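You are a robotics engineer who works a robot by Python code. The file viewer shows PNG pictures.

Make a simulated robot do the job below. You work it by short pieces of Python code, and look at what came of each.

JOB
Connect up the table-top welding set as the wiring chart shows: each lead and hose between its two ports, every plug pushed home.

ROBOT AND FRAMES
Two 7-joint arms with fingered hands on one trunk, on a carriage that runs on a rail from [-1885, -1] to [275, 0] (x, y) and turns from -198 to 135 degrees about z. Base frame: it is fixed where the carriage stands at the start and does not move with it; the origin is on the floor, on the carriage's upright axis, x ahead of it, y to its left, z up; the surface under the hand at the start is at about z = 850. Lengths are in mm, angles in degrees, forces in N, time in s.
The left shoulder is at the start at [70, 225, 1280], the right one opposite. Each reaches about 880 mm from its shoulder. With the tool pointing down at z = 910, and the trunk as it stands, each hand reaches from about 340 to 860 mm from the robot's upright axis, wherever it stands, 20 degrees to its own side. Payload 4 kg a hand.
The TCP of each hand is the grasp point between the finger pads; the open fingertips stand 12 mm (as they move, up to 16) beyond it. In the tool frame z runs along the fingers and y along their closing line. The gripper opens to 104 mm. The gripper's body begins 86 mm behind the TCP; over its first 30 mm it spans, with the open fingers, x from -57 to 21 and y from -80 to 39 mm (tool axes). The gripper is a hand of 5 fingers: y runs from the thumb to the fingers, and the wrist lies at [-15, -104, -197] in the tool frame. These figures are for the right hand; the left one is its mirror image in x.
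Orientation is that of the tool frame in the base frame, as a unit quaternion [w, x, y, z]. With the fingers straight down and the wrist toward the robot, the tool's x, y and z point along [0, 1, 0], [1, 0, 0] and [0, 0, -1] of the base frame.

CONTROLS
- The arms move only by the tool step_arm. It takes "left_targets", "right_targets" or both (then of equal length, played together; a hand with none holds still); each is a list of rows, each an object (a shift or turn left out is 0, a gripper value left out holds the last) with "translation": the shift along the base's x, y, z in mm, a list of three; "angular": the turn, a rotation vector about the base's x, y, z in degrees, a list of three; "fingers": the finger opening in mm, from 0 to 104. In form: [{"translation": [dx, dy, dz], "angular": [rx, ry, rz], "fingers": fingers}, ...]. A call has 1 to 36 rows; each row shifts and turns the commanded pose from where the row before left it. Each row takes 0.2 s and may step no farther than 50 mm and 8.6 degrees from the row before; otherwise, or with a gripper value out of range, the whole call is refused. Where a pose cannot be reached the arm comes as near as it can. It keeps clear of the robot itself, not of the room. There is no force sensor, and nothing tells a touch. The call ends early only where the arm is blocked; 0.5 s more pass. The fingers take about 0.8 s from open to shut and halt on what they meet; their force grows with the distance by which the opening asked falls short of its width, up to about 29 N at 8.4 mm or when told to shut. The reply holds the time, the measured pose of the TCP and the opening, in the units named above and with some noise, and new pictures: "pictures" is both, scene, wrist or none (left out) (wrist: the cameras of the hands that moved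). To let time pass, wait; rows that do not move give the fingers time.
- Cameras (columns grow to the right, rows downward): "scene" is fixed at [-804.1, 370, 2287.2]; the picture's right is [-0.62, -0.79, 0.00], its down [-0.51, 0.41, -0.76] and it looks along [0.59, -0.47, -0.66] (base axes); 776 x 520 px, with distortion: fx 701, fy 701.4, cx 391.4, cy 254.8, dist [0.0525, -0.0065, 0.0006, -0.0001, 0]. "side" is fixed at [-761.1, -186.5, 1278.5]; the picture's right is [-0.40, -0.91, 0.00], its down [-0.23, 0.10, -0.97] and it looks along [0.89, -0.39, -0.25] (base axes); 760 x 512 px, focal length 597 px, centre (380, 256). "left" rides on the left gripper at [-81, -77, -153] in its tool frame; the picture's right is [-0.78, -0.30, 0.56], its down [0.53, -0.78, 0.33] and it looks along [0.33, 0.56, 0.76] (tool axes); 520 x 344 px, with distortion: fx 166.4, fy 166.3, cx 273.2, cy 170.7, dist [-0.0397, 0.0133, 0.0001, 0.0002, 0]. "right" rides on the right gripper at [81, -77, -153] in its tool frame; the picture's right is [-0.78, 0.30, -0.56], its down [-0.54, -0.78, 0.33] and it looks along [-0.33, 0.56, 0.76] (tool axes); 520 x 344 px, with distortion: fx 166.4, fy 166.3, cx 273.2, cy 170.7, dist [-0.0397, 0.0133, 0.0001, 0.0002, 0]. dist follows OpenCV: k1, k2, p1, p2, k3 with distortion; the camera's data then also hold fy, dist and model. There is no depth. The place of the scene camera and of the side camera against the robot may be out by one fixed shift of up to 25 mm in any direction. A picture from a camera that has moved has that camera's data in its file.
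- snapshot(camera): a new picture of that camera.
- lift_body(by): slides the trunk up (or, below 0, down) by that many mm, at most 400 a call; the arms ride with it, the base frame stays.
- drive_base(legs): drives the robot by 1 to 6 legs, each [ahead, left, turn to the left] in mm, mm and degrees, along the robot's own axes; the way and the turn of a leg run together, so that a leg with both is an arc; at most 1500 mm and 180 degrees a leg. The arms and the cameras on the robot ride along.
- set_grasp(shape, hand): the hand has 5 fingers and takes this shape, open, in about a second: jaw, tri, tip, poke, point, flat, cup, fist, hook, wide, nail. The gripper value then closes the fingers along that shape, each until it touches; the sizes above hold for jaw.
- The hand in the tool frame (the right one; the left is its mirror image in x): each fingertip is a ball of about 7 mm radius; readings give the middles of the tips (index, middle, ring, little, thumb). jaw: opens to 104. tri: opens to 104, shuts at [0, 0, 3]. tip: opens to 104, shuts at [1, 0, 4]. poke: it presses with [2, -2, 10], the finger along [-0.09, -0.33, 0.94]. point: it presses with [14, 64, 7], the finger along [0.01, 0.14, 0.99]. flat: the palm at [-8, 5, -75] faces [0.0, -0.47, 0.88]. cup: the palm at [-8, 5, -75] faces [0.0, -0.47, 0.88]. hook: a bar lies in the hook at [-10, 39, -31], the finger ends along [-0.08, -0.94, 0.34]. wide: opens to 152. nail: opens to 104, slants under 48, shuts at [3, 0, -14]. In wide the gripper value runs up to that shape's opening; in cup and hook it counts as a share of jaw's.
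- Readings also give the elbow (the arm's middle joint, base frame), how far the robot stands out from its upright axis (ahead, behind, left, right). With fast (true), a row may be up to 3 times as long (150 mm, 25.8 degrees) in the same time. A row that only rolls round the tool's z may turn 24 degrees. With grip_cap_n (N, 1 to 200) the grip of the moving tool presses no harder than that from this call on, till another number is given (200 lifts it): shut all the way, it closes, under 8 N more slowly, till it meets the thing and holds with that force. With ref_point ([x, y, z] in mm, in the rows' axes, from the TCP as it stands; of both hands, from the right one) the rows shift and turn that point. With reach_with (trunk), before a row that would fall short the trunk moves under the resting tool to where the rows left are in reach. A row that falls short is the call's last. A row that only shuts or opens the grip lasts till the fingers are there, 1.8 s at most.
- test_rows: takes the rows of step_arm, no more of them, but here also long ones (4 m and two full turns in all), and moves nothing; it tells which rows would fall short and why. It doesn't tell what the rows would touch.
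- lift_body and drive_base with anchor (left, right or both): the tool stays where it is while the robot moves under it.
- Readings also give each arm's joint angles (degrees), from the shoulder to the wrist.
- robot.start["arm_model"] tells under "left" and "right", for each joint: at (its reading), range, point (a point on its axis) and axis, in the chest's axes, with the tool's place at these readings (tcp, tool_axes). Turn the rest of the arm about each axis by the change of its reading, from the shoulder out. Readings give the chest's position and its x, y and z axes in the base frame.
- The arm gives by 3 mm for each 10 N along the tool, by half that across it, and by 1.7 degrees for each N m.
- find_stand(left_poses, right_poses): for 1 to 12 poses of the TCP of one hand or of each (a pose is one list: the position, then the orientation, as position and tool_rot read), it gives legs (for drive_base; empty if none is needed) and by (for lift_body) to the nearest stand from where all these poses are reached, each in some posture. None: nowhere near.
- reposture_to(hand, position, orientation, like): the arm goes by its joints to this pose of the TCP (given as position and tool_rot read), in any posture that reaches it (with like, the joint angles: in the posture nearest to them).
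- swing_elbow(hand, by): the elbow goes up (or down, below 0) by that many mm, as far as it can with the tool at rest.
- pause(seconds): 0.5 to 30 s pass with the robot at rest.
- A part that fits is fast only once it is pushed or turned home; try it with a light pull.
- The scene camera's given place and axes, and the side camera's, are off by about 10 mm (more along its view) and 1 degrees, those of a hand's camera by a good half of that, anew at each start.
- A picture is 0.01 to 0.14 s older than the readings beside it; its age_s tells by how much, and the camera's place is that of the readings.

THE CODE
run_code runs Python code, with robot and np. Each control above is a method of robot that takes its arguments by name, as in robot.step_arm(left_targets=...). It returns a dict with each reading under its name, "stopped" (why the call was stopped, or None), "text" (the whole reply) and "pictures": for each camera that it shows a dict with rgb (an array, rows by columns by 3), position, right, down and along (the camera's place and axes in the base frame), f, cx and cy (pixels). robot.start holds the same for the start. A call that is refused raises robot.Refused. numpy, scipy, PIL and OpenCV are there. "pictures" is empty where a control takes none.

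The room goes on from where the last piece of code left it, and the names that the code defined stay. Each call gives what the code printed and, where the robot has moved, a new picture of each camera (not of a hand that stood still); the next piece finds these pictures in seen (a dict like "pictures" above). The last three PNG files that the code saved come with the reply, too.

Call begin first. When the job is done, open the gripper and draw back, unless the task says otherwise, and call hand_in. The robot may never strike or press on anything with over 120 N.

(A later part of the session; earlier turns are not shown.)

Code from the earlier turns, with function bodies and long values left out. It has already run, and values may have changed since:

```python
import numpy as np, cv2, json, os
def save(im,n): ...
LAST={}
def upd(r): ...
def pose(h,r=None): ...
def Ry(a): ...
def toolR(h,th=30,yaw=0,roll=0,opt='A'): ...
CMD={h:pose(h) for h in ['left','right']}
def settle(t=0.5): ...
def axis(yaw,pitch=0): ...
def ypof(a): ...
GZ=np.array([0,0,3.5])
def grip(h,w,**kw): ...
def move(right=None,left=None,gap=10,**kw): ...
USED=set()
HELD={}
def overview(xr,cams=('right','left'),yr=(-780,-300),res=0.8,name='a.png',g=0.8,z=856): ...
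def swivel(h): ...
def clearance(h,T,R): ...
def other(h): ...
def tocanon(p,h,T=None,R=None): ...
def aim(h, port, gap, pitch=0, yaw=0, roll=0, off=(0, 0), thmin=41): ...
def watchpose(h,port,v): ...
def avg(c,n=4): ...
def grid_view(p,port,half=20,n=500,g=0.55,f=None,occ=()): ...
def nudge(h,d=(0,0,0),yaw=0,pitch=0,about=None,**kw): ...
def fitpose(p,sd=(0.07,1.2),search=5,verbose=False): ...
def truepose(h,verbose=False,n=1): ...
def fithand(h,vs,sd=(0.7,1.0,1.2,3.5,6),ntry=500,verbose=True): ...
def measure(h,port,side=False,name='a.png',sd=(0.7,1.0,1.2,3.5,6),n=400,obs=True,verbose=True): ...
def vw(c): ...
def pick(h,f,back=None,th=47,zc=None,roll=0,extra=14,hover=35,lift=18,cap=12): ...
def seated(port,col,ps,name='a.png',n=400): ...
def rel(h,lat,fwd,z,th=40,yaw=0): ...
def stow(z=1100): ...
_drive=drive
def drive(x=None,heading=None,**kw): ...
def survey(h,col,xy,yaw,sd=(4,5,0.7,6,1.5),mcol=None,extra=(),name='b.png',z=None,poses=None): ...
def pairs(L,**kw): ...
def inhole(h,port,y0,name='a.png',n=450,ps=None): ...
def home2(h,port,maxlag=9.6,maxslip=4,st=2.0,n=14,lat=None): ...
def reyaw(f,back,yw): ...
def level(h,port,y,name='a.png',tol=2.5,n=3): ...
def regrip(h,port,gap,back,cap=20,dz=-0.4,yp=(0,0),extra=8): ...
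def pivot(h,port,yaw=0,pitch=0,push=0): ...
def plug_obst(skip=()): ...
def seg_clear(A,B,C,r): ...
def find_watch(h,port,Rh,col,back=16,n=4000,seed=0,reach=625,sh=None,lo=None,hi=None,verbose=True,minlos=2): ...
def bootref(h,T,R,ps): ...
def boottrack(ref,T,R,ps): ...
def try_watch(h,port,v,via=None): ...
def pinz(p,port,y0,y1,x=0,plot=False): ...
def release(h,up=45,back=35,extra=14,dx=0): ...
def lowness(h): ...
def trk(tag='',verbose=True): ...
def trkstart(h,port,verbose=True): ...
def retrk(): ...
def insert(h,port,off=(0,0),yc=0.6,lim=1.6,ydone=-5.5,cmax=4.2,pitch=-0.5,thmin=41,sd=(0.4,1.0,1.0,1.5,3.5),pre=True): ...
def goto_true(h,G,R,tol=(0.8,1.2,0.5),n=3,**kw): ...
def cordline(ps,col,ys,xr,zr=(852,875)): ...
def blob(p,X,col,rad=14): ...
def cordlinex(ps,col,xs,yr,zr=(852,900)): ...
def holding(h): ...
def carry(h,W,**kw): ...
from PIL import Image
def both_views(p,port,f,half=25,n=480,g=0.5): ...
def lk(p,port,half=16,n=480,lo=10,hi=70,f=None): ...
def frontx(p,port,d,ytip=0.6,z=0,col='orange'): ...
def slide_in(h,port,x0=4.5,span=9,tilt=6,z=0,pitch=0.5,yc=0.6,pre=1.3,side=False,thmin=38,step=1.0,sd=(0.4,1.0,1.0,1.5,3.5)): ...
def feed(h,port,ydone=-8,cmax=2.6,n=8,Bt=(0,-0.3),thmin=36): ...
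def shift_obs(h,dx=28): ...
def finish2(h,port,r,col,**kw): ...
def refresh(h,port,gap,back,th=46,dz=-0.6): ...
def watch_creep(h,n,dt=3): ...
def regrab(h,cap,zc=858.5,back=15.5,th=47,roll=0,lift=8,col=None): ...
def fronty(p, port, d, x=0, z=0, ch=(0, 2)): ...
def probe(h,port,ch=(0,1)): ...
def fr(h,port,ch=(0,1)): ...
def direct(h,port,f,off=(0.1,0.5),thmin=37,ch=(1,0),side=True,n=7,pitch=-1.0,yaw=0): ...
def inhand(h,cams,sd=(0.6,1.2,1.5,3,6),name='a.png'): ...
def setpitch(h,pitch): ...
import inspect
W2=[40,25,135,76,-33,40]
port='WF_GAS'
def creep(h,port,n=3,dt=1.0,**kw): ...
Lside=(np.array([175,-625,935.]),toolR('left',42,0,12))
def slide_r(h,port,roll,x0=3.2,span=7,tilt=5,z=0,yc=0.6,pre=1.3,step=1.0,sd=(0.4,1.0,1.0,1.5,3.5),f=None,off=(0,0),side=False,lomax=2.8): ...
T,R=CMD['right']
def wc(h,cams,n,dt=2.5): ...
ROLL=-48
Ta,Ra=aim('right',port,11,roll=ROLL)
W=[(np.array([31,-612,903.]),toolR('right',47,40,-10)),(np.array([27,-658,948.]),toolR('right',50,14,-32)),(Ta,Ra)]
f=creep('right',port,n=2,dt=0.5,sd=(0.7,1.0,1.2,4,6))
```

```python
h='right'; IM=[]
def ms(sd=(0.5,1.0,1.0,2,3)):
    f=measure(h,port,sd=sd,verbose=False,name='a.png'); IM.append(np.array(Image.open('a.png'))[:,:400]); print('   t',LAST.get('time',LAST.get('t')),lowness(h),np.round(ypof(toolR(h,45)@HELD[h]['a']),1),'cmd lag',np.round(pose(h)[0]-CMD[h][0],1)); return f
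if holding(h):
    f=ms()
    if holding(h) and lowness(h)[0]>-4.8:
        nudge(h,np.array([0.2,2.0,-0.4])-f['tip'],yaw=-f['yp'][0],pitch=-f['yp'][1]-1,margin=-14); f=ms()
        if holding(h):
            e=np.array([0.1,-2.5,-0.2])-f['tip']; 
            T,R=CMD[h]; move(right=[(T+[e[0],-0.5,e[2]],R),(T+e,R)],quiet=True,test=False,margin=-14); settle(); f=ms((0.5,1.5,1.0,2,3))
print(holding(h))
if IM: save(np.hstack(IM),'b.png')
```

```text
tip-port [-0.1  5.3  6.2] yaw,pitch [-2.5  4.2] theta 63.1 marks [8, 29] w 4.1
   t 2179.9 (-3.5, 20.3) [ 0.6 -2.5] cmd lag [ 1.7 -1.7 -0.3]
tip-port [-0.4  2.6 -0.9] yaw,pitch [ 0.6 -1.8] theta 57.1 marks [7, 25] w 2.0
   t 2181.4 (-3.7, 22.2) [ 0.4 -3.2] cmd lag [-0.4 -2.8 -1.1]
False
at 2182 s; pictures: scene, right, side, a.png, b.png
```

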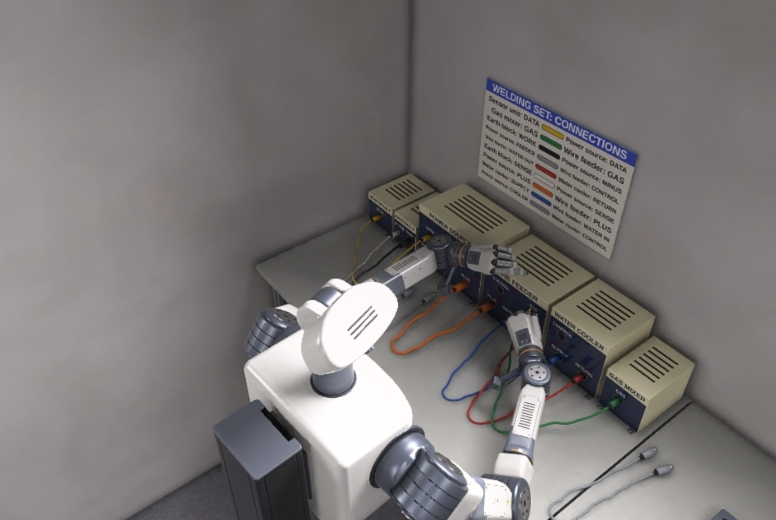

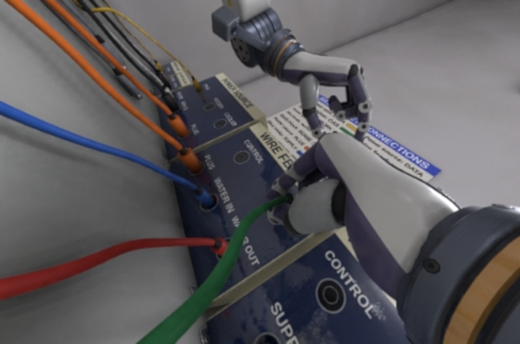

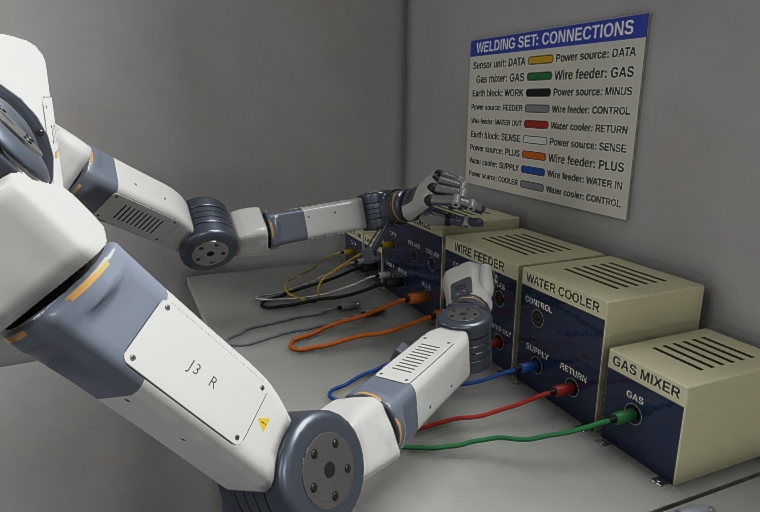

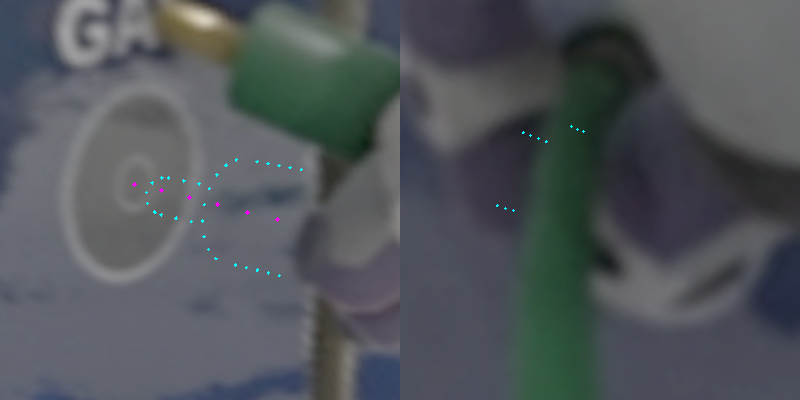

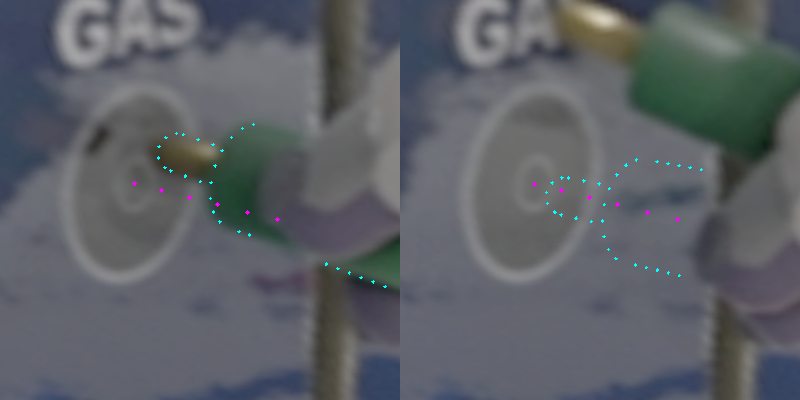

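```python
def letdown_green():
    R=toolR('right',45,45); T=np.array([27,-596,861.5])-R@GZ
    move(right=[(CMD['right'][0]+[0,20,0],None),(np.array([27,-655,945.]),toolR('right',48,14,-30)),(np.array([28,-610,895.]),toolR('right',46,36,-6)),(T+[0,0,8],R)],quiet=True,step=14,ast=5); settle()
    move(right=(T,R),quiet=True,step=4); settle()
    for w in (8,16,26): grip('right',w)
    settle(0.6); HELD.pop('right',None)
    move(right=(T+[0,4,34],R),quiet=True,step=12); settle()
    move(left=[(np.array([185,-640,1010.]),toolR('left',55,-12,22)),Lside],quiet=True,step=35); settle()
    return survey('right','green',(48,-607),60,sd=(8,8,1.2,10,4),extra=('left',),poses=[((25,0,80),28,25),((0,0,45),45,45)])
f=letdown_green()
```

```text
green F [  53.1 -613.   858.6] yp [62.  -9.1] n [52, 36, 38] score 63
at 2198 s; pictures: scene, right, left, side, b.png
```

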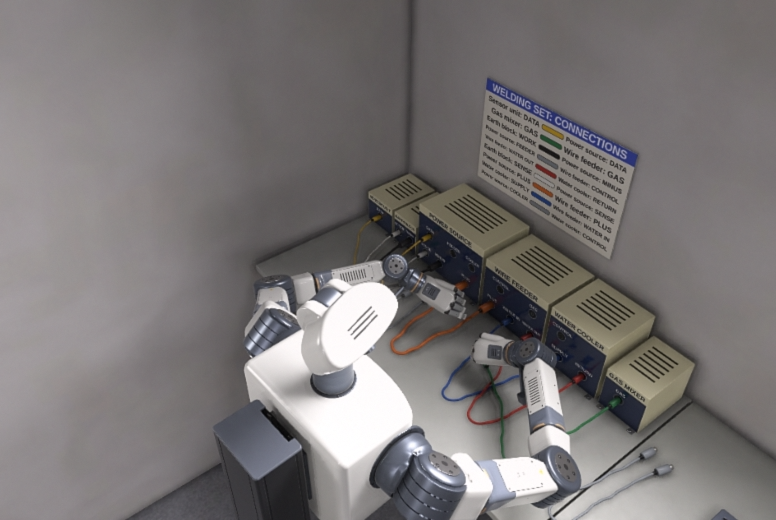

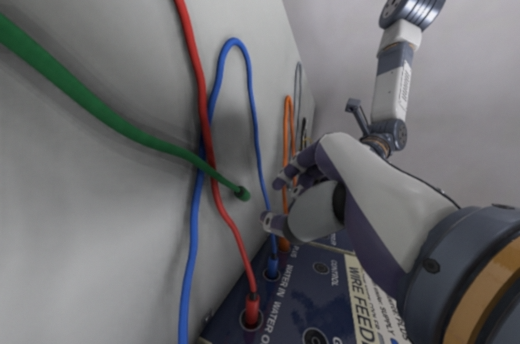

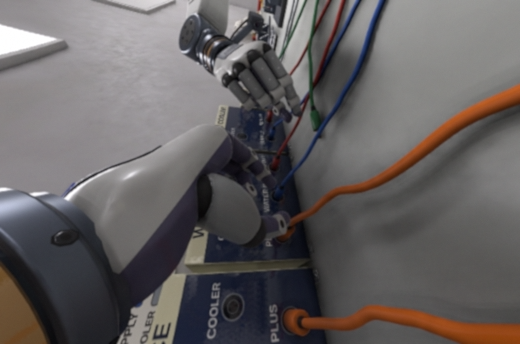

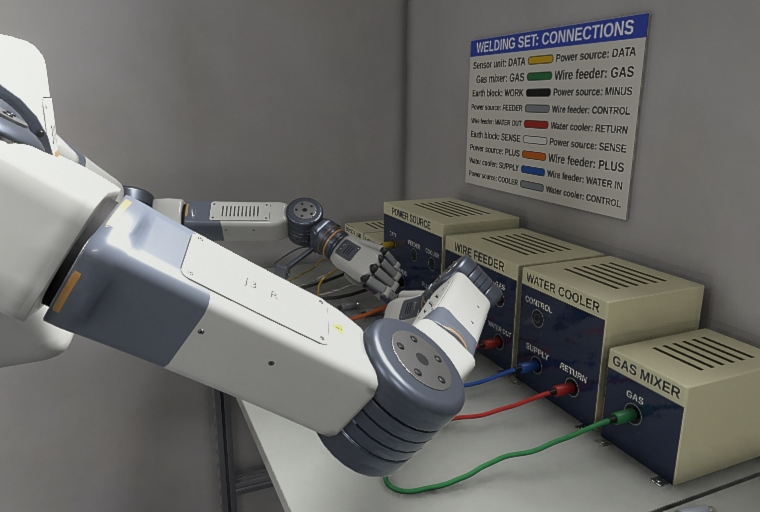

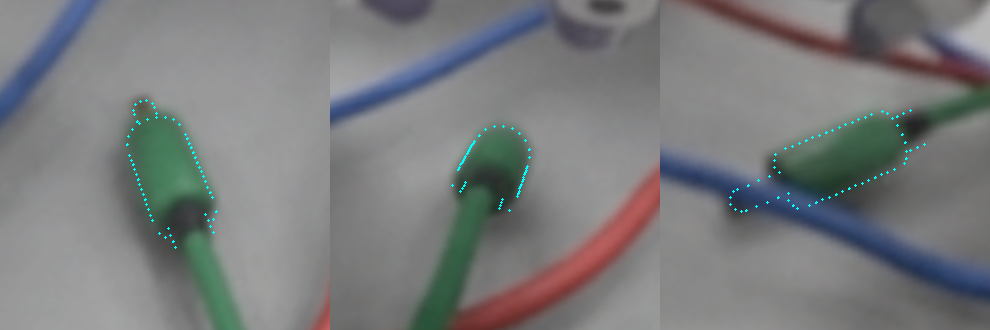

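```python
f['yp']=np.array([61.,-8.])
pick('right',f,back=17.5,cap=12,th=45,zc=861.9,extra=11,lift=0.3); settle(0.6)
T,R=CMD['right']; move(right=(T+[0,0,4],R),quiet=True,step=4); settle()
fh=inhand('right',['left'],sd=(0.6,1.2,1.5,3,4)); print(LAST['right_fingertips'],LAST['right_width'])
```

```text
right pick err [0.9 0.1 0.1] w 10.4 [1.9, 12.6, 3.8] [0.3, -12.1, 3.0]
right prior [ 0.3 -3.2 17.   0.  -9. ] fit [-1.5 -3.1 13.7  1.1 -7.2] n [33, 29]
  world F [  50.  -612.3  863.6] [62.1 -7.4] pinch [  38.7 -604.6  866. ] lowness (-0.3, 14.7)
[[1.9, 12.6, 3.8], [-8.9, -2.2, -59.6], [-26.5, -3.9, -65.5], [-36.7, -5.6, -71.0], [0.8, -12.0, 2.8]] 10.5
at 2205 s; pictures: scene, right, side, a.png
```

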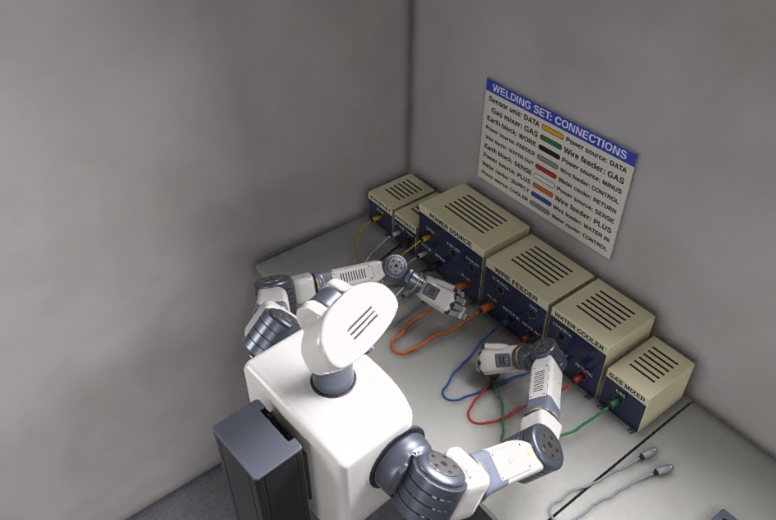

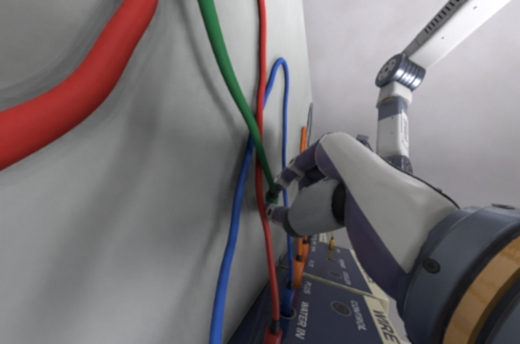

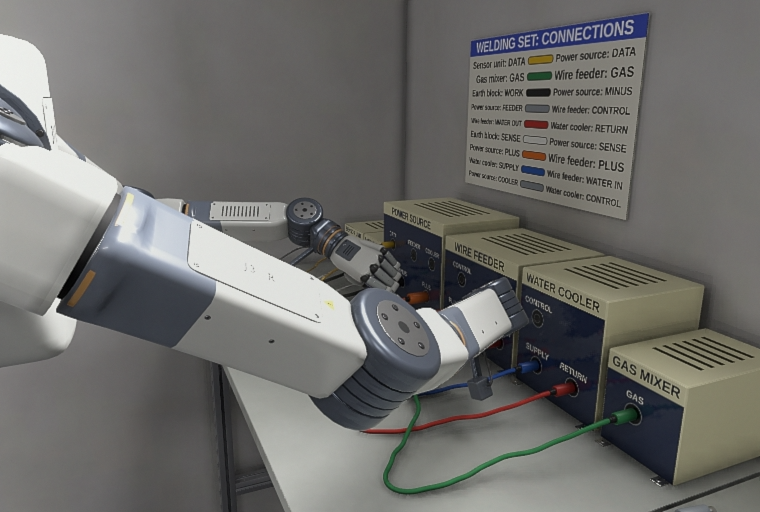

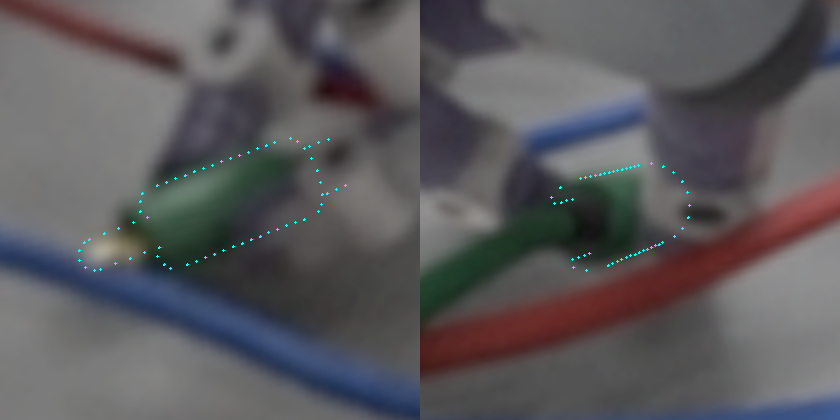

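```python
g=HELD['right']; g['F']=g['F']+g['a']*2.3
move(left=[(np.array([185,-640,1010.]),toolR('left',55,-12,22)),watchpose('right',port,W2)],step=45,quiet=True)
ROLL=-46
Ta,Ra=aim('right',port,13,roll=ROLL,pitch=-3,off=(0,-3))
W=[(np.array([31,-614,903.]),toolR('right',47,40,-12)),(np.array([27,-658,948.]),toolR('right',50,14,-34)),(Ta,Ra)]
carry('right',[W],step=16,ast=6); settle()
f=creep('right',port,n=2,dt=0.5,sd=(0.7,1.2,1.2,4,6)); print(LAST['right_fingertips'])
```

```text
tip-port [ 1.3  9.8 -3.3] yaw,pitch [ 2.3 -1.5] theta 58.5 marks [10, 28] w 11.1
   t 2211.4 low,back (0.8, 17.4) in-hand yaw,pitch [ 1.5 -6.8]
tip-port [ 0.2  9.7 -3. ] yaw,pitch [ 0.9 -1.9] theta 58.5 marks [10, 28] w 11.1
   t 2213.4 low,back (0.1, 17.6) in-hand yaw,pitch [ 0.2 -6. ]
[[1.6, 11.3, 4.2], [-8.9, -2.2, -59.6], [-26.5, -3.9, -65.5], [-36.7, -5.6, -71.0], [1.0, -12.8, 2.8]]
at 2214 s; pictures: scene, right, left, side, a.png
```

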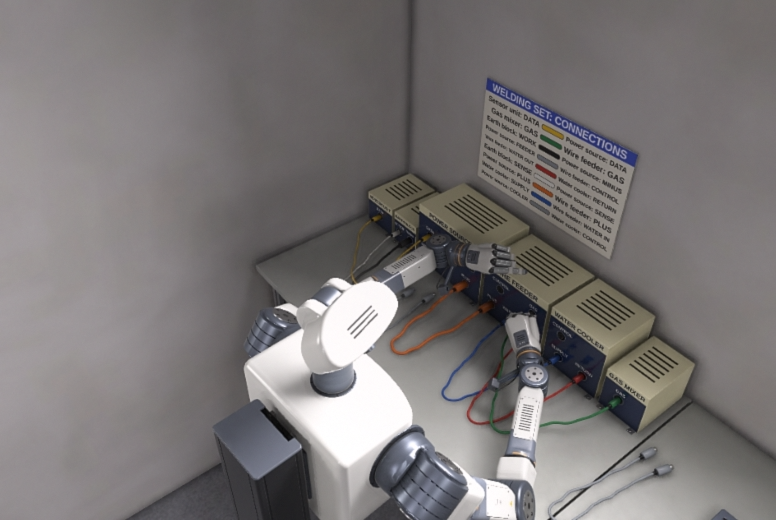

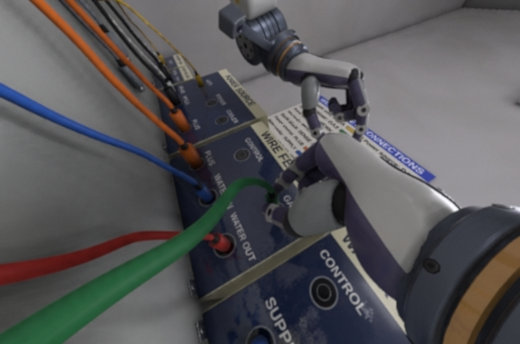

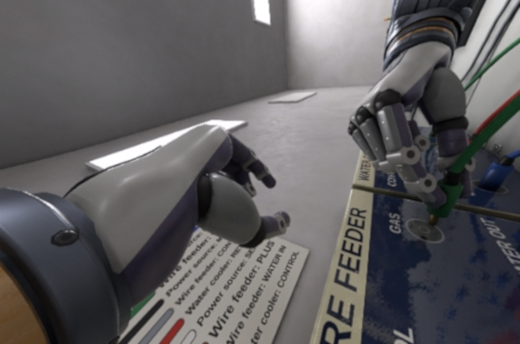

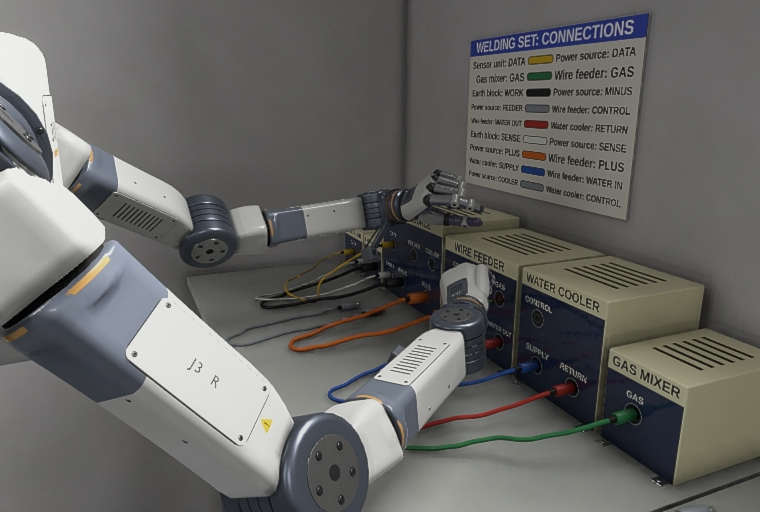

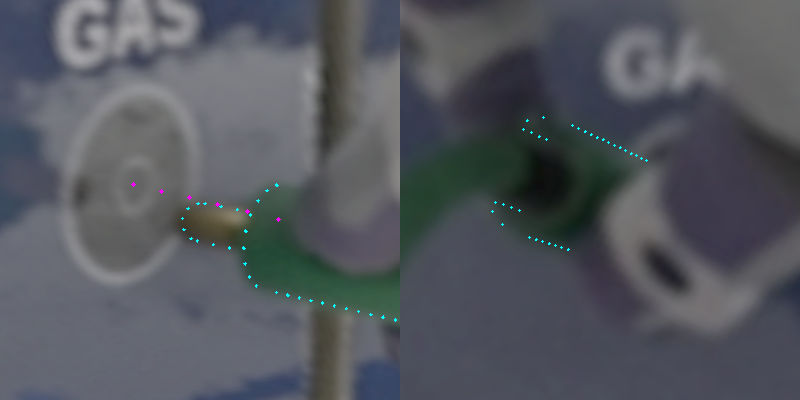

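```python
res,r=slide_r('right',port,ROLL,x0=2.8,span=7,tilt=4,f=f); print(res,holding('right'),LAST.get('time',LAST.get('t')))
p=fitpose(avg('left',3))[0]; save(grid_view(p,port,25,500)[0],'b.png')
```

```text
tip-port [1.9 3.8 4.3] yaw,pitch [1.4 5.2] theta 63.1 marks [7, 26] w 10.5
   lowness,back (-0.1, 17.8) in-hand [ 1.3 -3.8]
    y 0.4 c 0.6 hand u,w 2.9 0.3 boot -0.7 -1.7 slip u,y,w 0.1 0.0 -0.0 [0.06, 0.07]
    y 0.2 c 1.4 hand u,w 3.0 0.4 boot -0.6 -1.7 slip u,y,w 0.1 -0.0 -0.1 [0.06, 0.09]
    y 0.0 c 1.2 hand u,w 2.6 -0.2 boot -1.1 -2.4 slip u,y,w 0.0 -0.1 -0.2 [0.07, 0.12]
    y -0.3 c 1.0 hand u,w 1.3 -0.3 boot -2.4 -2.6 slip u,y,w -0.0 -0.3 -0.3 [0.06, 0.16]
    y -0.4 c 1.1 hand u,w 0.6 -0.2 boot -3.4 -2.4 slip u,y,w -0.1 -0.3 -0.1 [0.06, 0.14]
    y -2.0 c -0.4 hand u,w -1.1 0.1 boot -4.9 -2.0 slip u,y,w -0.1 -0.3 -0.1 [0.08, 0.13]
in True 2227.5
at 2228 s; pictures: scene, right, side, a.png, b.png
```

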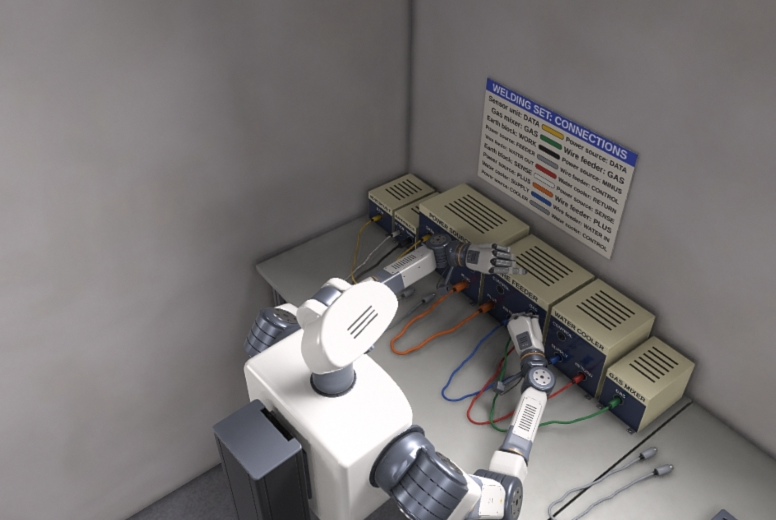

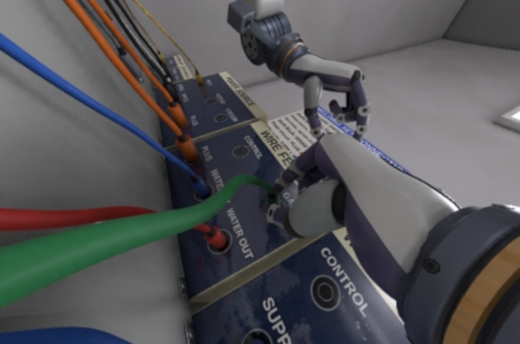

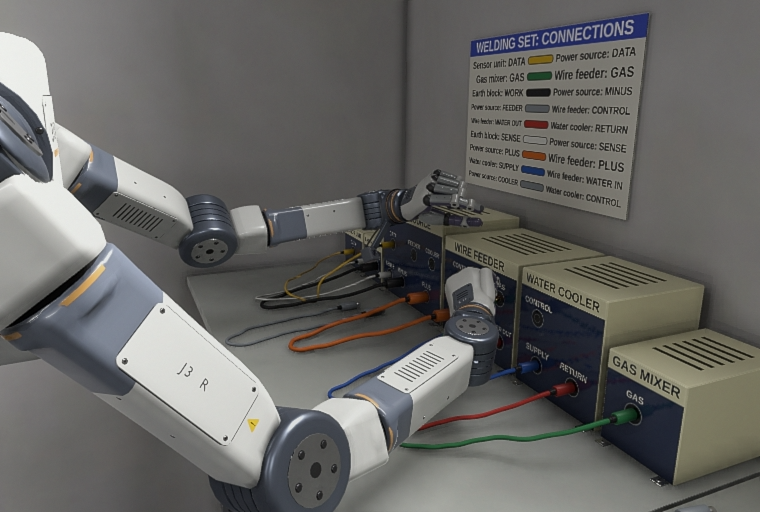

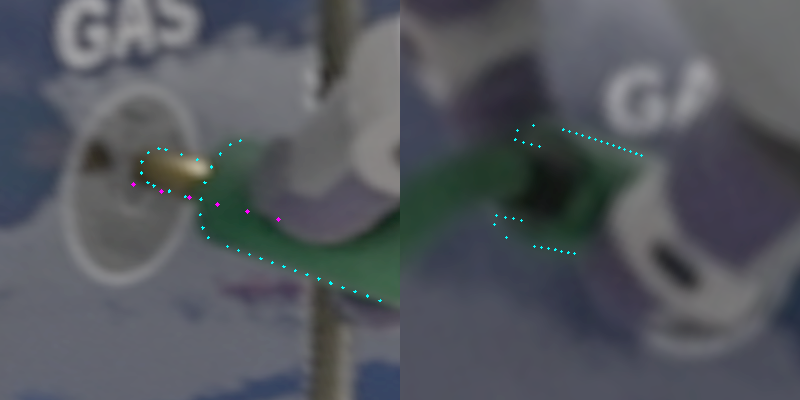

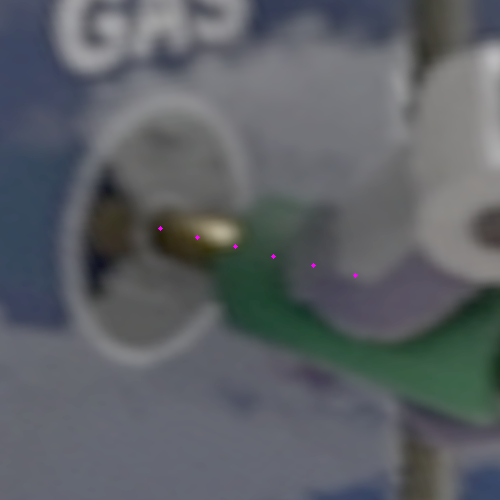

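```python
def feed2(h,port,ydone=-8,cmax=2.6,n=8,Bt=(0,0),re=True):
    d=HELD[h]['d']; L=d[1]+d[3]+3
    if re: retrk()
    r=trk(verbose=False); c0=min(r['lag'][1],0)
    for k in range(n):
        B=r['B']; dy=float(np.clip(np.degrees((B[0]-Bt[0])/L)*0.7,-1.8,1.8)); dp=float(np.clip(np.degrees((B[2]-Bt[1])/L)*0.7,-1.8,1.8))
        big=max(abs(dy),abs(dp))>1.2
        nudge(h,(0,-0.9 if big else -1.4,0),yaw=dy,pitch=dp,margin=-14); r=trk(verbose=False); c=r['lag'][1]+r['slip'][1]-c0
        print('    y %.1f c %.1f'%(r['y'],c),'hand',np.round(r['tip'],1),'boot',np.round(r['B'][[0,2]],1),'slip',np.round(r['slip'],1),r['c'])
        if r['y']<ydone or (c>cmax and not big) or c>cmax+1.5 or not holding(h): break
    return r
r=feed2('right',port,ydone=-8,Bt=(-0.5,-0.6)); print(holding('right'),LAST.get('time',LAST.get('t')))
p=fitpose(avg('left',3))[0]; save(grid_view(p,port,30,500)[0],'b.png')
```

```text
y -2.0 c 0.7 hand [-0.6 -2.  -0.4] boot [-0.8 -3.3] slip [ 0.2  0.1 -0.1] [0.1, 0.16]
    y -2.7 c 0.9 hand [-0.2 -2.8 -0.1] boot [-0.1 -1.7] slip [ 0.1  0.2 -0.1] [0.11, 0.23]
    y -3.3 c 1.7 hand [-0.8 -3.5  0.3] boot [-1.1 -0.2] slip [-0.   0.4  0.1] [0.21, 0.31]
    y -4.0 c 2.4 hand [-0.3 -4.3 -0.1] boot [-0.  -1.1] slip [0.2 0.3 0. ] [0.19, 0.27]
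    y -4.3 c 3.5 hand [-0.4 -4.9  0.1] boot [-1.  -0.5] slip [-0.1  0.7  0.1] [0.2, 0.29]
True 2233.2
at 2233 s; pictures: scene, right, side, b.png
```

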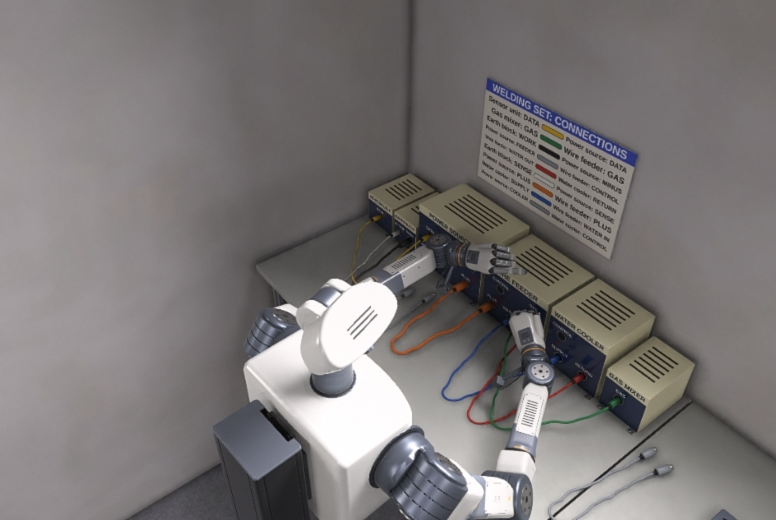

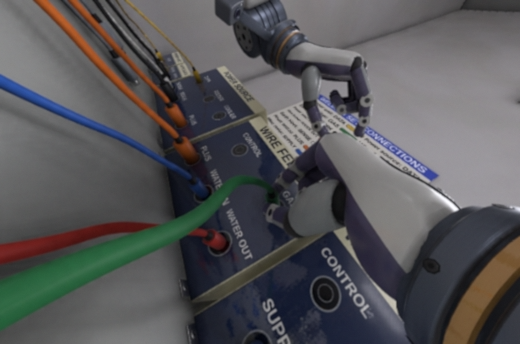

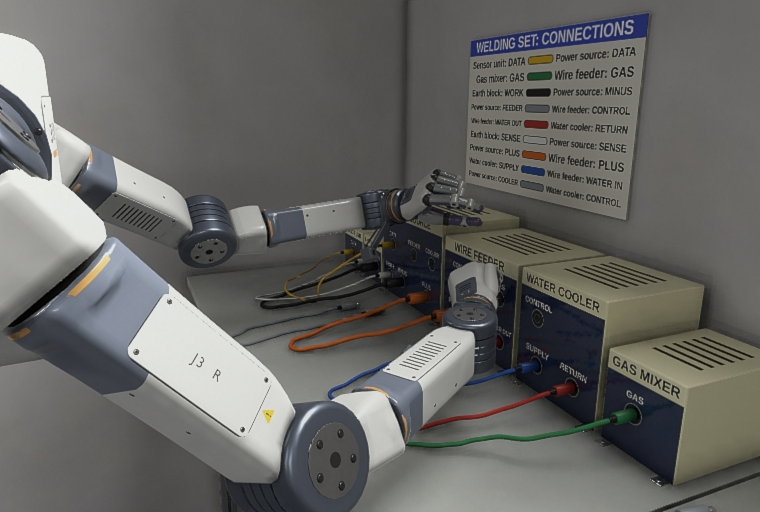

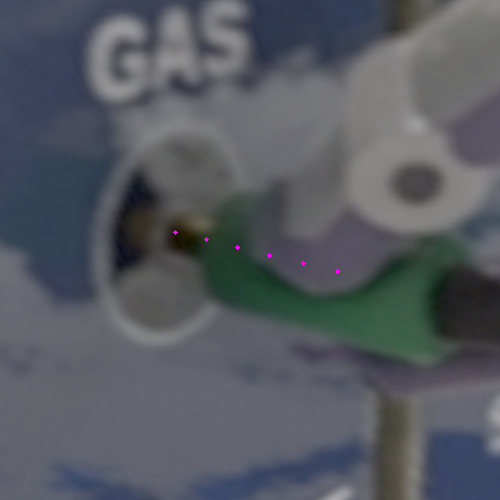

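```python
def wiggle(h,port,seq=((0,0.8),(0.9,0),(0,-0.8),(0,-0.8),(-0.9,0),(-0.9,0),(0,0.8),(0,0.9)),drop=1.2,dy=0.0):
    r=trk(verbose=False); y0=r['y']
    for dx,dz in seq:
        nudge(h,(dx,dy,dz),margin=-14); r=trk(verbose=False)
        print('    y %.1f lag %.1f'%(r['y'],r['lag'][1]),'hand',np.round(r['tip'],1),'boot',np.round(r['B'][[0,2]],1),'slip',np.round(r['slip'],1),r['c'])
        if r['y']<y0-drop or not holding(h): break
    return r
r=wiggle('right',port); print(holding('right'),LAST.get('time',LAST.get('t')))
x,pc=inhole('right',port,r['y'])
```

```text
y -5.0 lag 1.3 hand [ 0.2 -5.8  0.9] boot [-0.   0.5] slip [0.2 0.9 0.3] [0.25, 0.35]
    y -5.1 lag 1.3 hand [ 0.3 -5.8  0.9] boot [0.2 0.5] slip [0.2 0.7 0.2] [0.25, 0.34]
    y -5.7 lag 1.1 hand [ 0.8 -6.  -0.1] boot [ 0.8 -0.8] slip [ 0.4  0.4 -0. ] [0.24, 0.27]
True 2236.1
gap 9.1 yaw -1.2 pitch 2.0 pinch rel port [ 0.6 26.5 -0.5] pinch back 17.4 pinch-axis [0.  0.  0.4]
at 2236 s; pictures: scene, side, a.png
```

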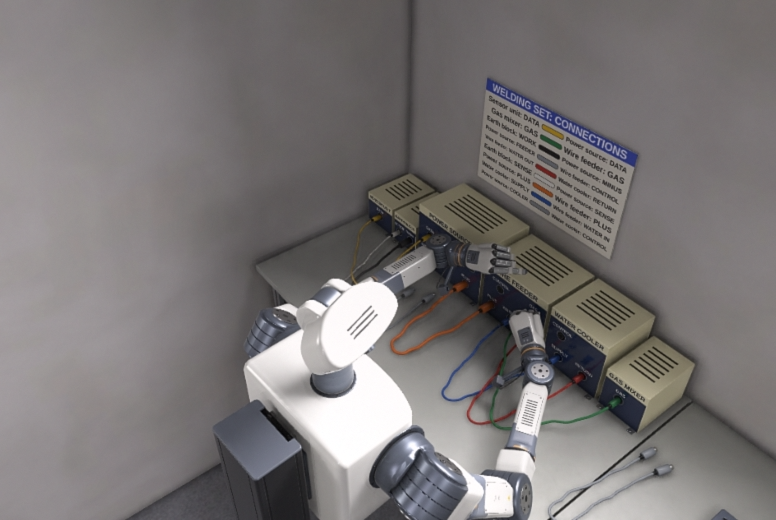

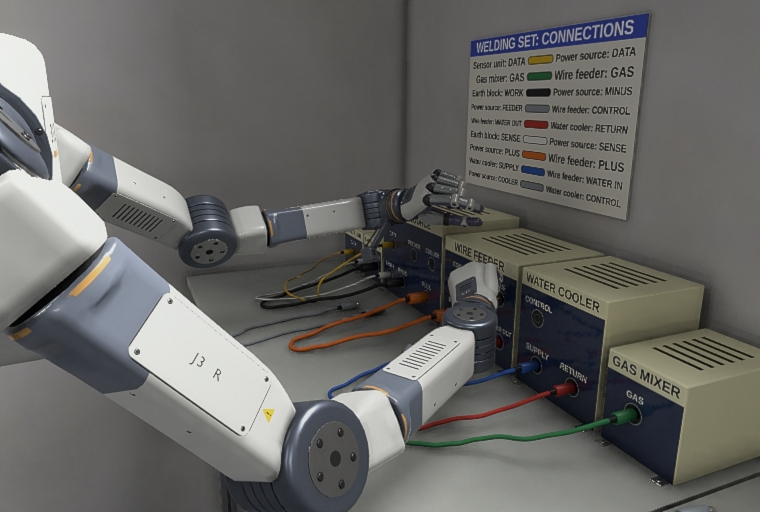

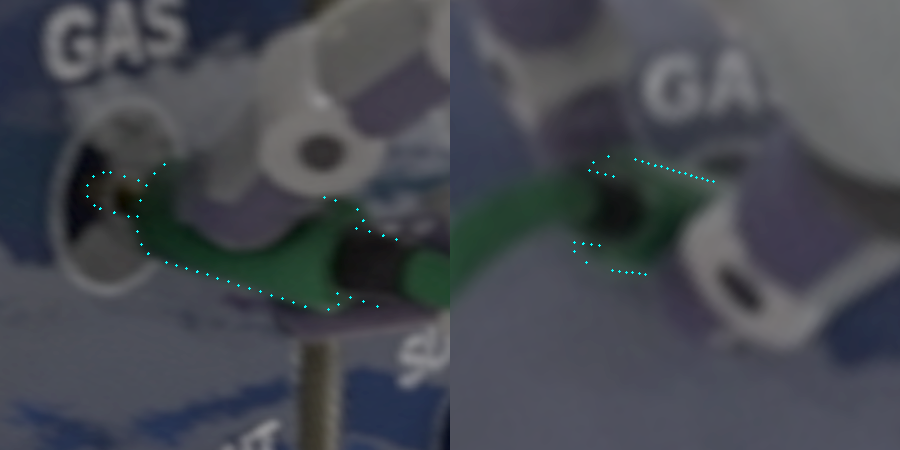

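```python
print(clearance('right',pose('right')[0]+[0,-9,0],pose('right')[1])[:2])
r=feed2('right',port,ydone=-8.5,Bt=(0.3,0.2),cmax=3.2,n=5)
if r['y']<-7.5:
    retrk(); grip('right',0,grip_cap_n=20); r=home2('right',port,maxlag=8.3,maxslip=3.5,st=1.8)
print(holding('right'),LAST.get('time',LAST.get('t')))
```

```text
[(np.float64(16.7), 'lilk', 'box'), (np.float64(19.9), 'ringk', 'box')]
    y -6.6 c 1.5 hand [ 0.5 -7.2  0.3] boot [-0.4  0.5] slip [-0.6  0.2  0.4] [0.15, 0.18]
    y -7.7 c 1.8 hand [ 1.  -7.9 -0.5] boot [ 0.9 -0.6] slip [-0.2 -0.1  0.1] [0.06, 0.06]
    y -8.1 c 2.9 hand [ 0.6 -8.5 -0.6] boot [ 0.2 -0. ] slip [-0.3  0.1  0.1] [0.09, 0.09]
    y -8.3 c 4.0 hand [ 0.8 -8.8 -0.3] boot [0.4 0.4] slip [-0.3  0.1  0.2] [0.08, 0.11]
0 hand [ 1.3 -9.8 -0.1] plug y -9.0 boot [1.2 1.1] lag [0.9 4.7 0.8] slip [0.3 0.3 0.6] [0.09, 0.12] w 10.2
1 hand [  1.4 -10.5  -0.3] plug y -9.7 boot [1.2 0.6] lag [1.3 5.8 0.8] slip [0.3 0.3 0.3] [0.09, 0.09] w 10.2
2 hand [  1.2 -11.1   0.3] plug y -9.9 boot [1.  1.4] lag [1.5 7.  1.4] slip [0.3 0.7 0.5] [0.13, 0.09] w 10.2
3 hand [  1.  -14.9  -0. ] plug y -13.8 boot [0.8 1. ] lag [1.7 5.  1.6] slip [0.3 0.6 0.4] [0.13, 0.08] w 10.2
4 hand [  1.2 -15.3  -0.1] plug y -14.1 boot [1.  0.8] lag [2.  6.4 1.7] slip [0.4 0.7 0.3] [0.16, 0.11] w 10.1
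5 hand [  1.  -15.7   0.2] plug y -14.1 boot [1.1 0.5] lag [2.1 7.8 2.3] slip [ 0.8  1.1 -0.3] [0.11, 0.14] w 9.5
6 hand [  0.9 -16.3   0.3] plug y -14.3 boot [1.2 0.8] lag [2.1 9.  2.8] slip [ 1.1  1.5 -0.2] [0.15, 0.15] w 9.6
theta 57.4 [(np.float64(13.5), 'lilk', 'box'), (np.float64(17.2), 'ringk', 'box')]
True 2247.4
at 2247 s; pictures: scene, right, side, b.png
```

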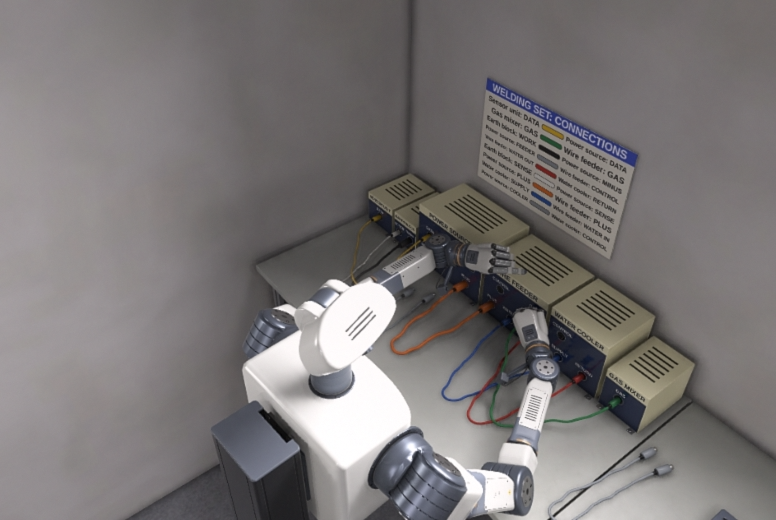

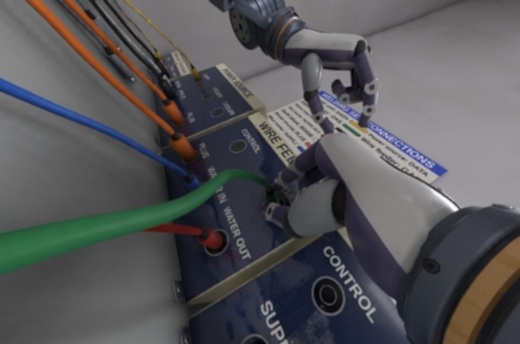

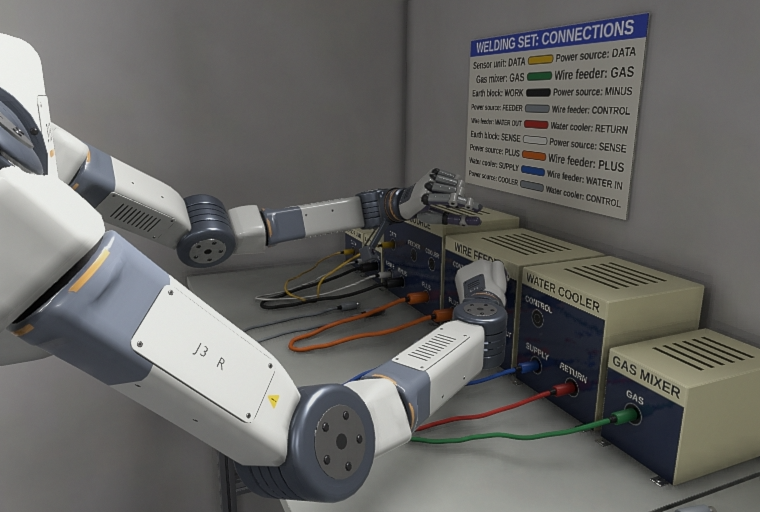

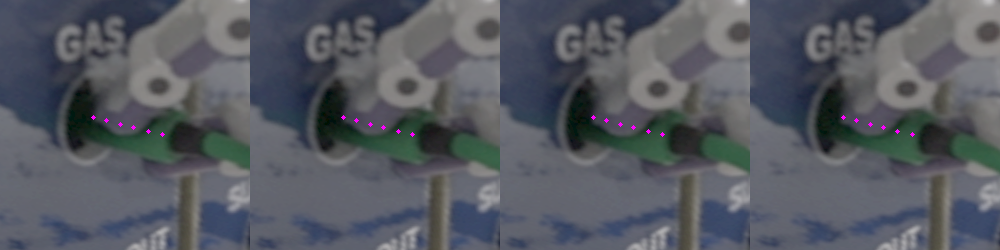

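```python
def finish_r(h,port,r,col,roll,up=32,back=22):
    nudge(h,r['lag']*[0.9,1,0.9]-[0,0.7,0],margin=-14)
    d=HELD[h]['d']; grip(h,2*d[0]+14); settle(); T,R=CMD[h]; w=Ry(roll)[:,2]
    move(**{h:[(T-R[:,2]*18,R),(T+w*up+[0,back,10],R)]},step=12,quiet=True,margin=-10); settle(); HELD.pop(h); USED.add(port)
    ps=[fitpose(avg(c,4))[0] for c in (other(h),h)]
    return seated(port,col,ps)
finish_r('right',port,r,'green',ROLL)
```

```text
WF_GAS green gap 1.8 yaw,pitch [0. 0.]
at 2253 s; pictures: scene, right, left, side, a.png
```

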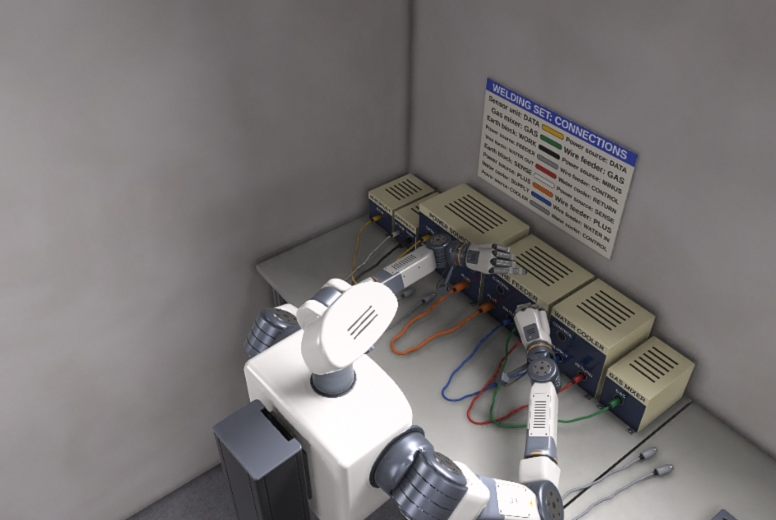

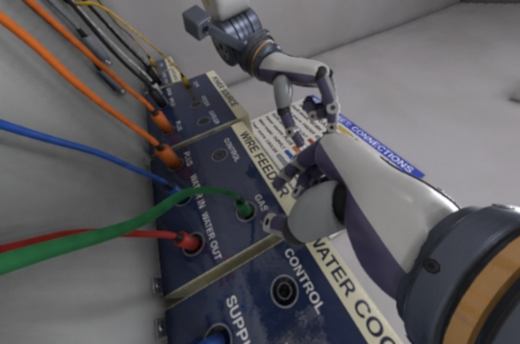

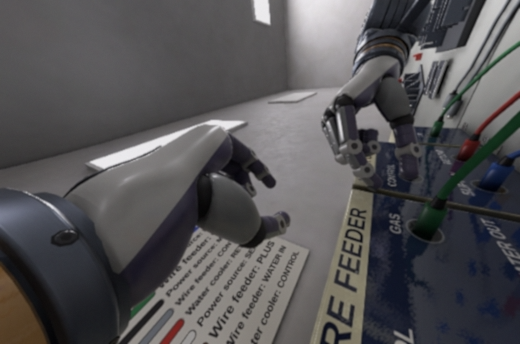

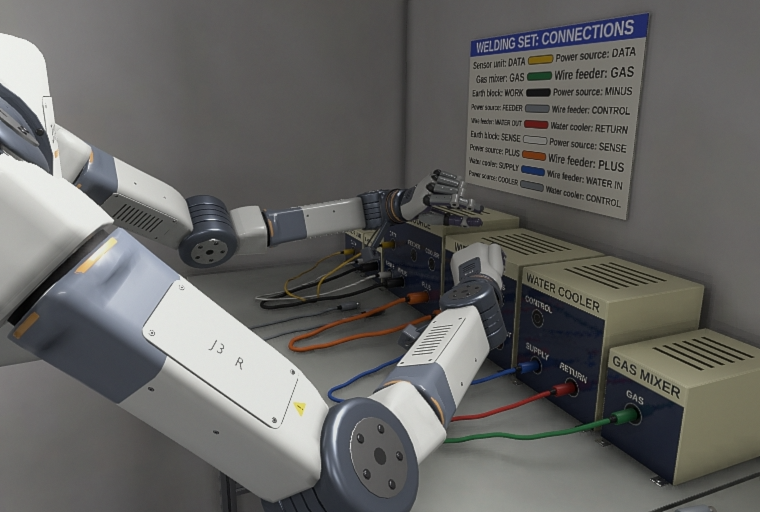

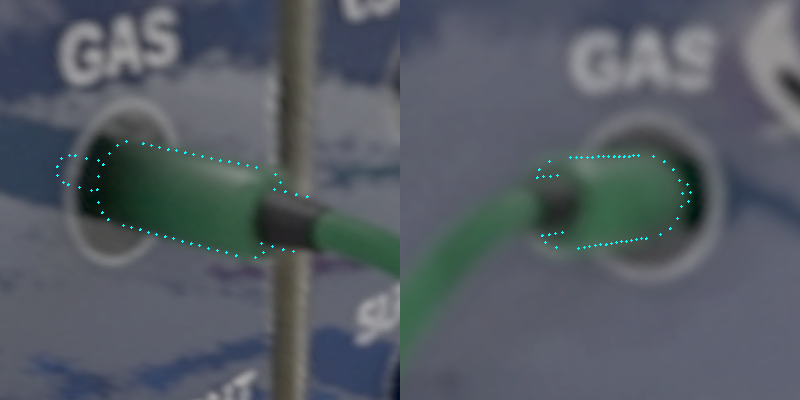

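```python
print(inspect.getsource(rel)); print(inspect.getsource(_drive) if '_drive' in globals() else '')
move(left=(np.array([190,-640,1110.]),toolR('left',55,-15,18)),quiet=True,step=35)
move(right=[(CMD['right'][0]+[-10,25,40],toolR('right',47,0,-30)),(np.array([-40,-630,1100.]),toolR('right',42,0,0))],quiet=True,step=30); settle()
stow(1110); print(swivel('left'),swivel('right'))
```

```text
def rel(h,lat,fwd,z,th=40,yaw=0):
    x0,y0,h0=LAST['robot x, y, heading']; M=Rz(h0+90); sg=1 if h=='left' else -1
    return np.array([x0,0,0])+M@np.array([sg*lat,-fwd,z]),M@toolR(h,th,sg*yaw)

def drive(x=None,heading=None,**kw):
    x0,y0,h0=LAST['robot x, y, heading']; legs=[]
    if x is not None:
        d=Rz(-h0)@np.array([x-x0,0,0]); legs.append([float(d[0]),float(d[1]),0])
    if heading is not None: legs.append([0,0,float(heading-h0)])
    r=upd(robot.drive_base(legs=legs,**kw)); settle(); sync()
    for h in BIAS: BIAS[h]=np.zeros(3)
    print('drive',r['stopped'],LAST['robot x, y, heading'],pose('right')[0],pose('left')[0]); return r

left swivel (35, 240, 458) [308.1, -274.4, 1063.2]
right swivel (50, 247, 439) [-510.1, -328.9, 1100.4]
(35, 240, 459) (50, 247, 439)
at 2265 s; pictures: scene, right, left, side
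```

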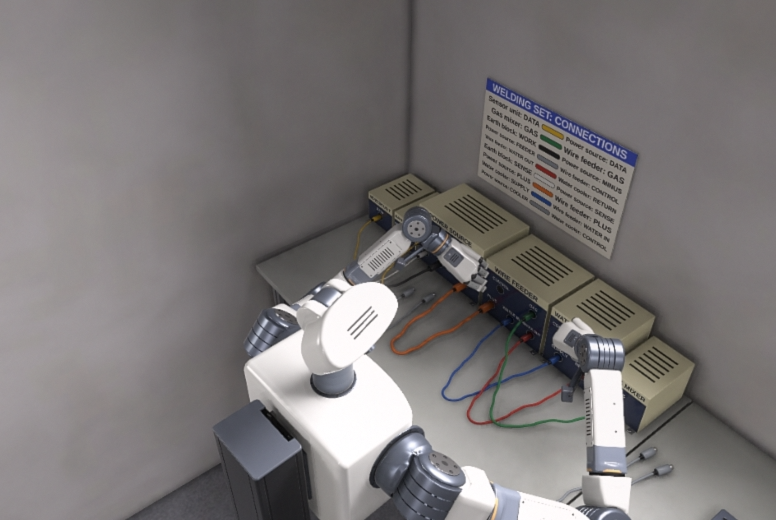

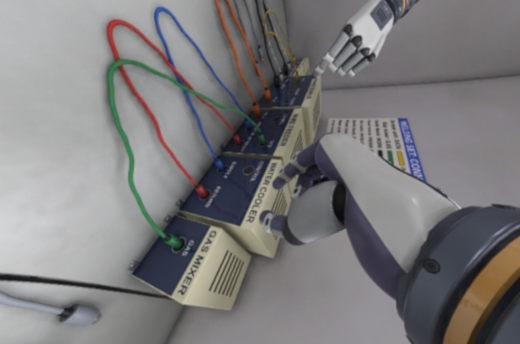

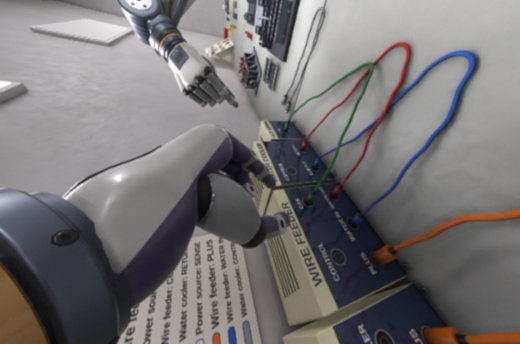

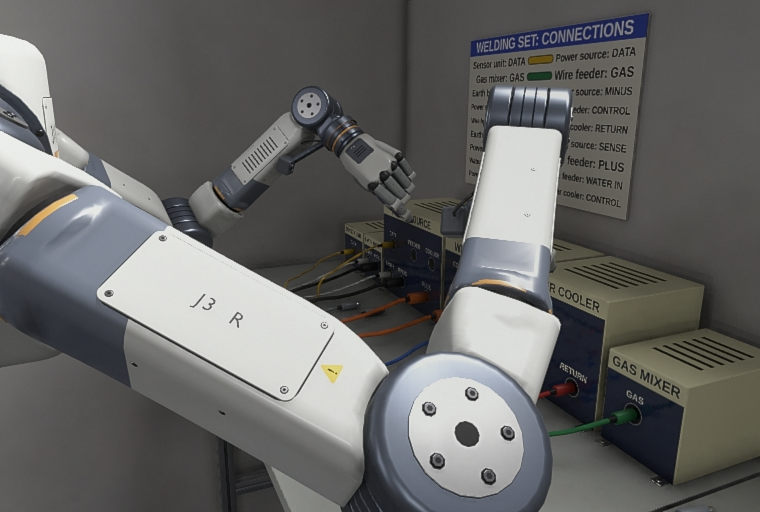

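```python
drive(235,-90)
overview((60,560),yr=(-780,-300),res=0.7)
```

```text
drive None [236.1, 3.6, -89.8] [  94.8 -621.3 1107.9] [ 401.5 -617.9 1110. ]
at 2269 s; pictures: scene, right, left, side, a.png
```

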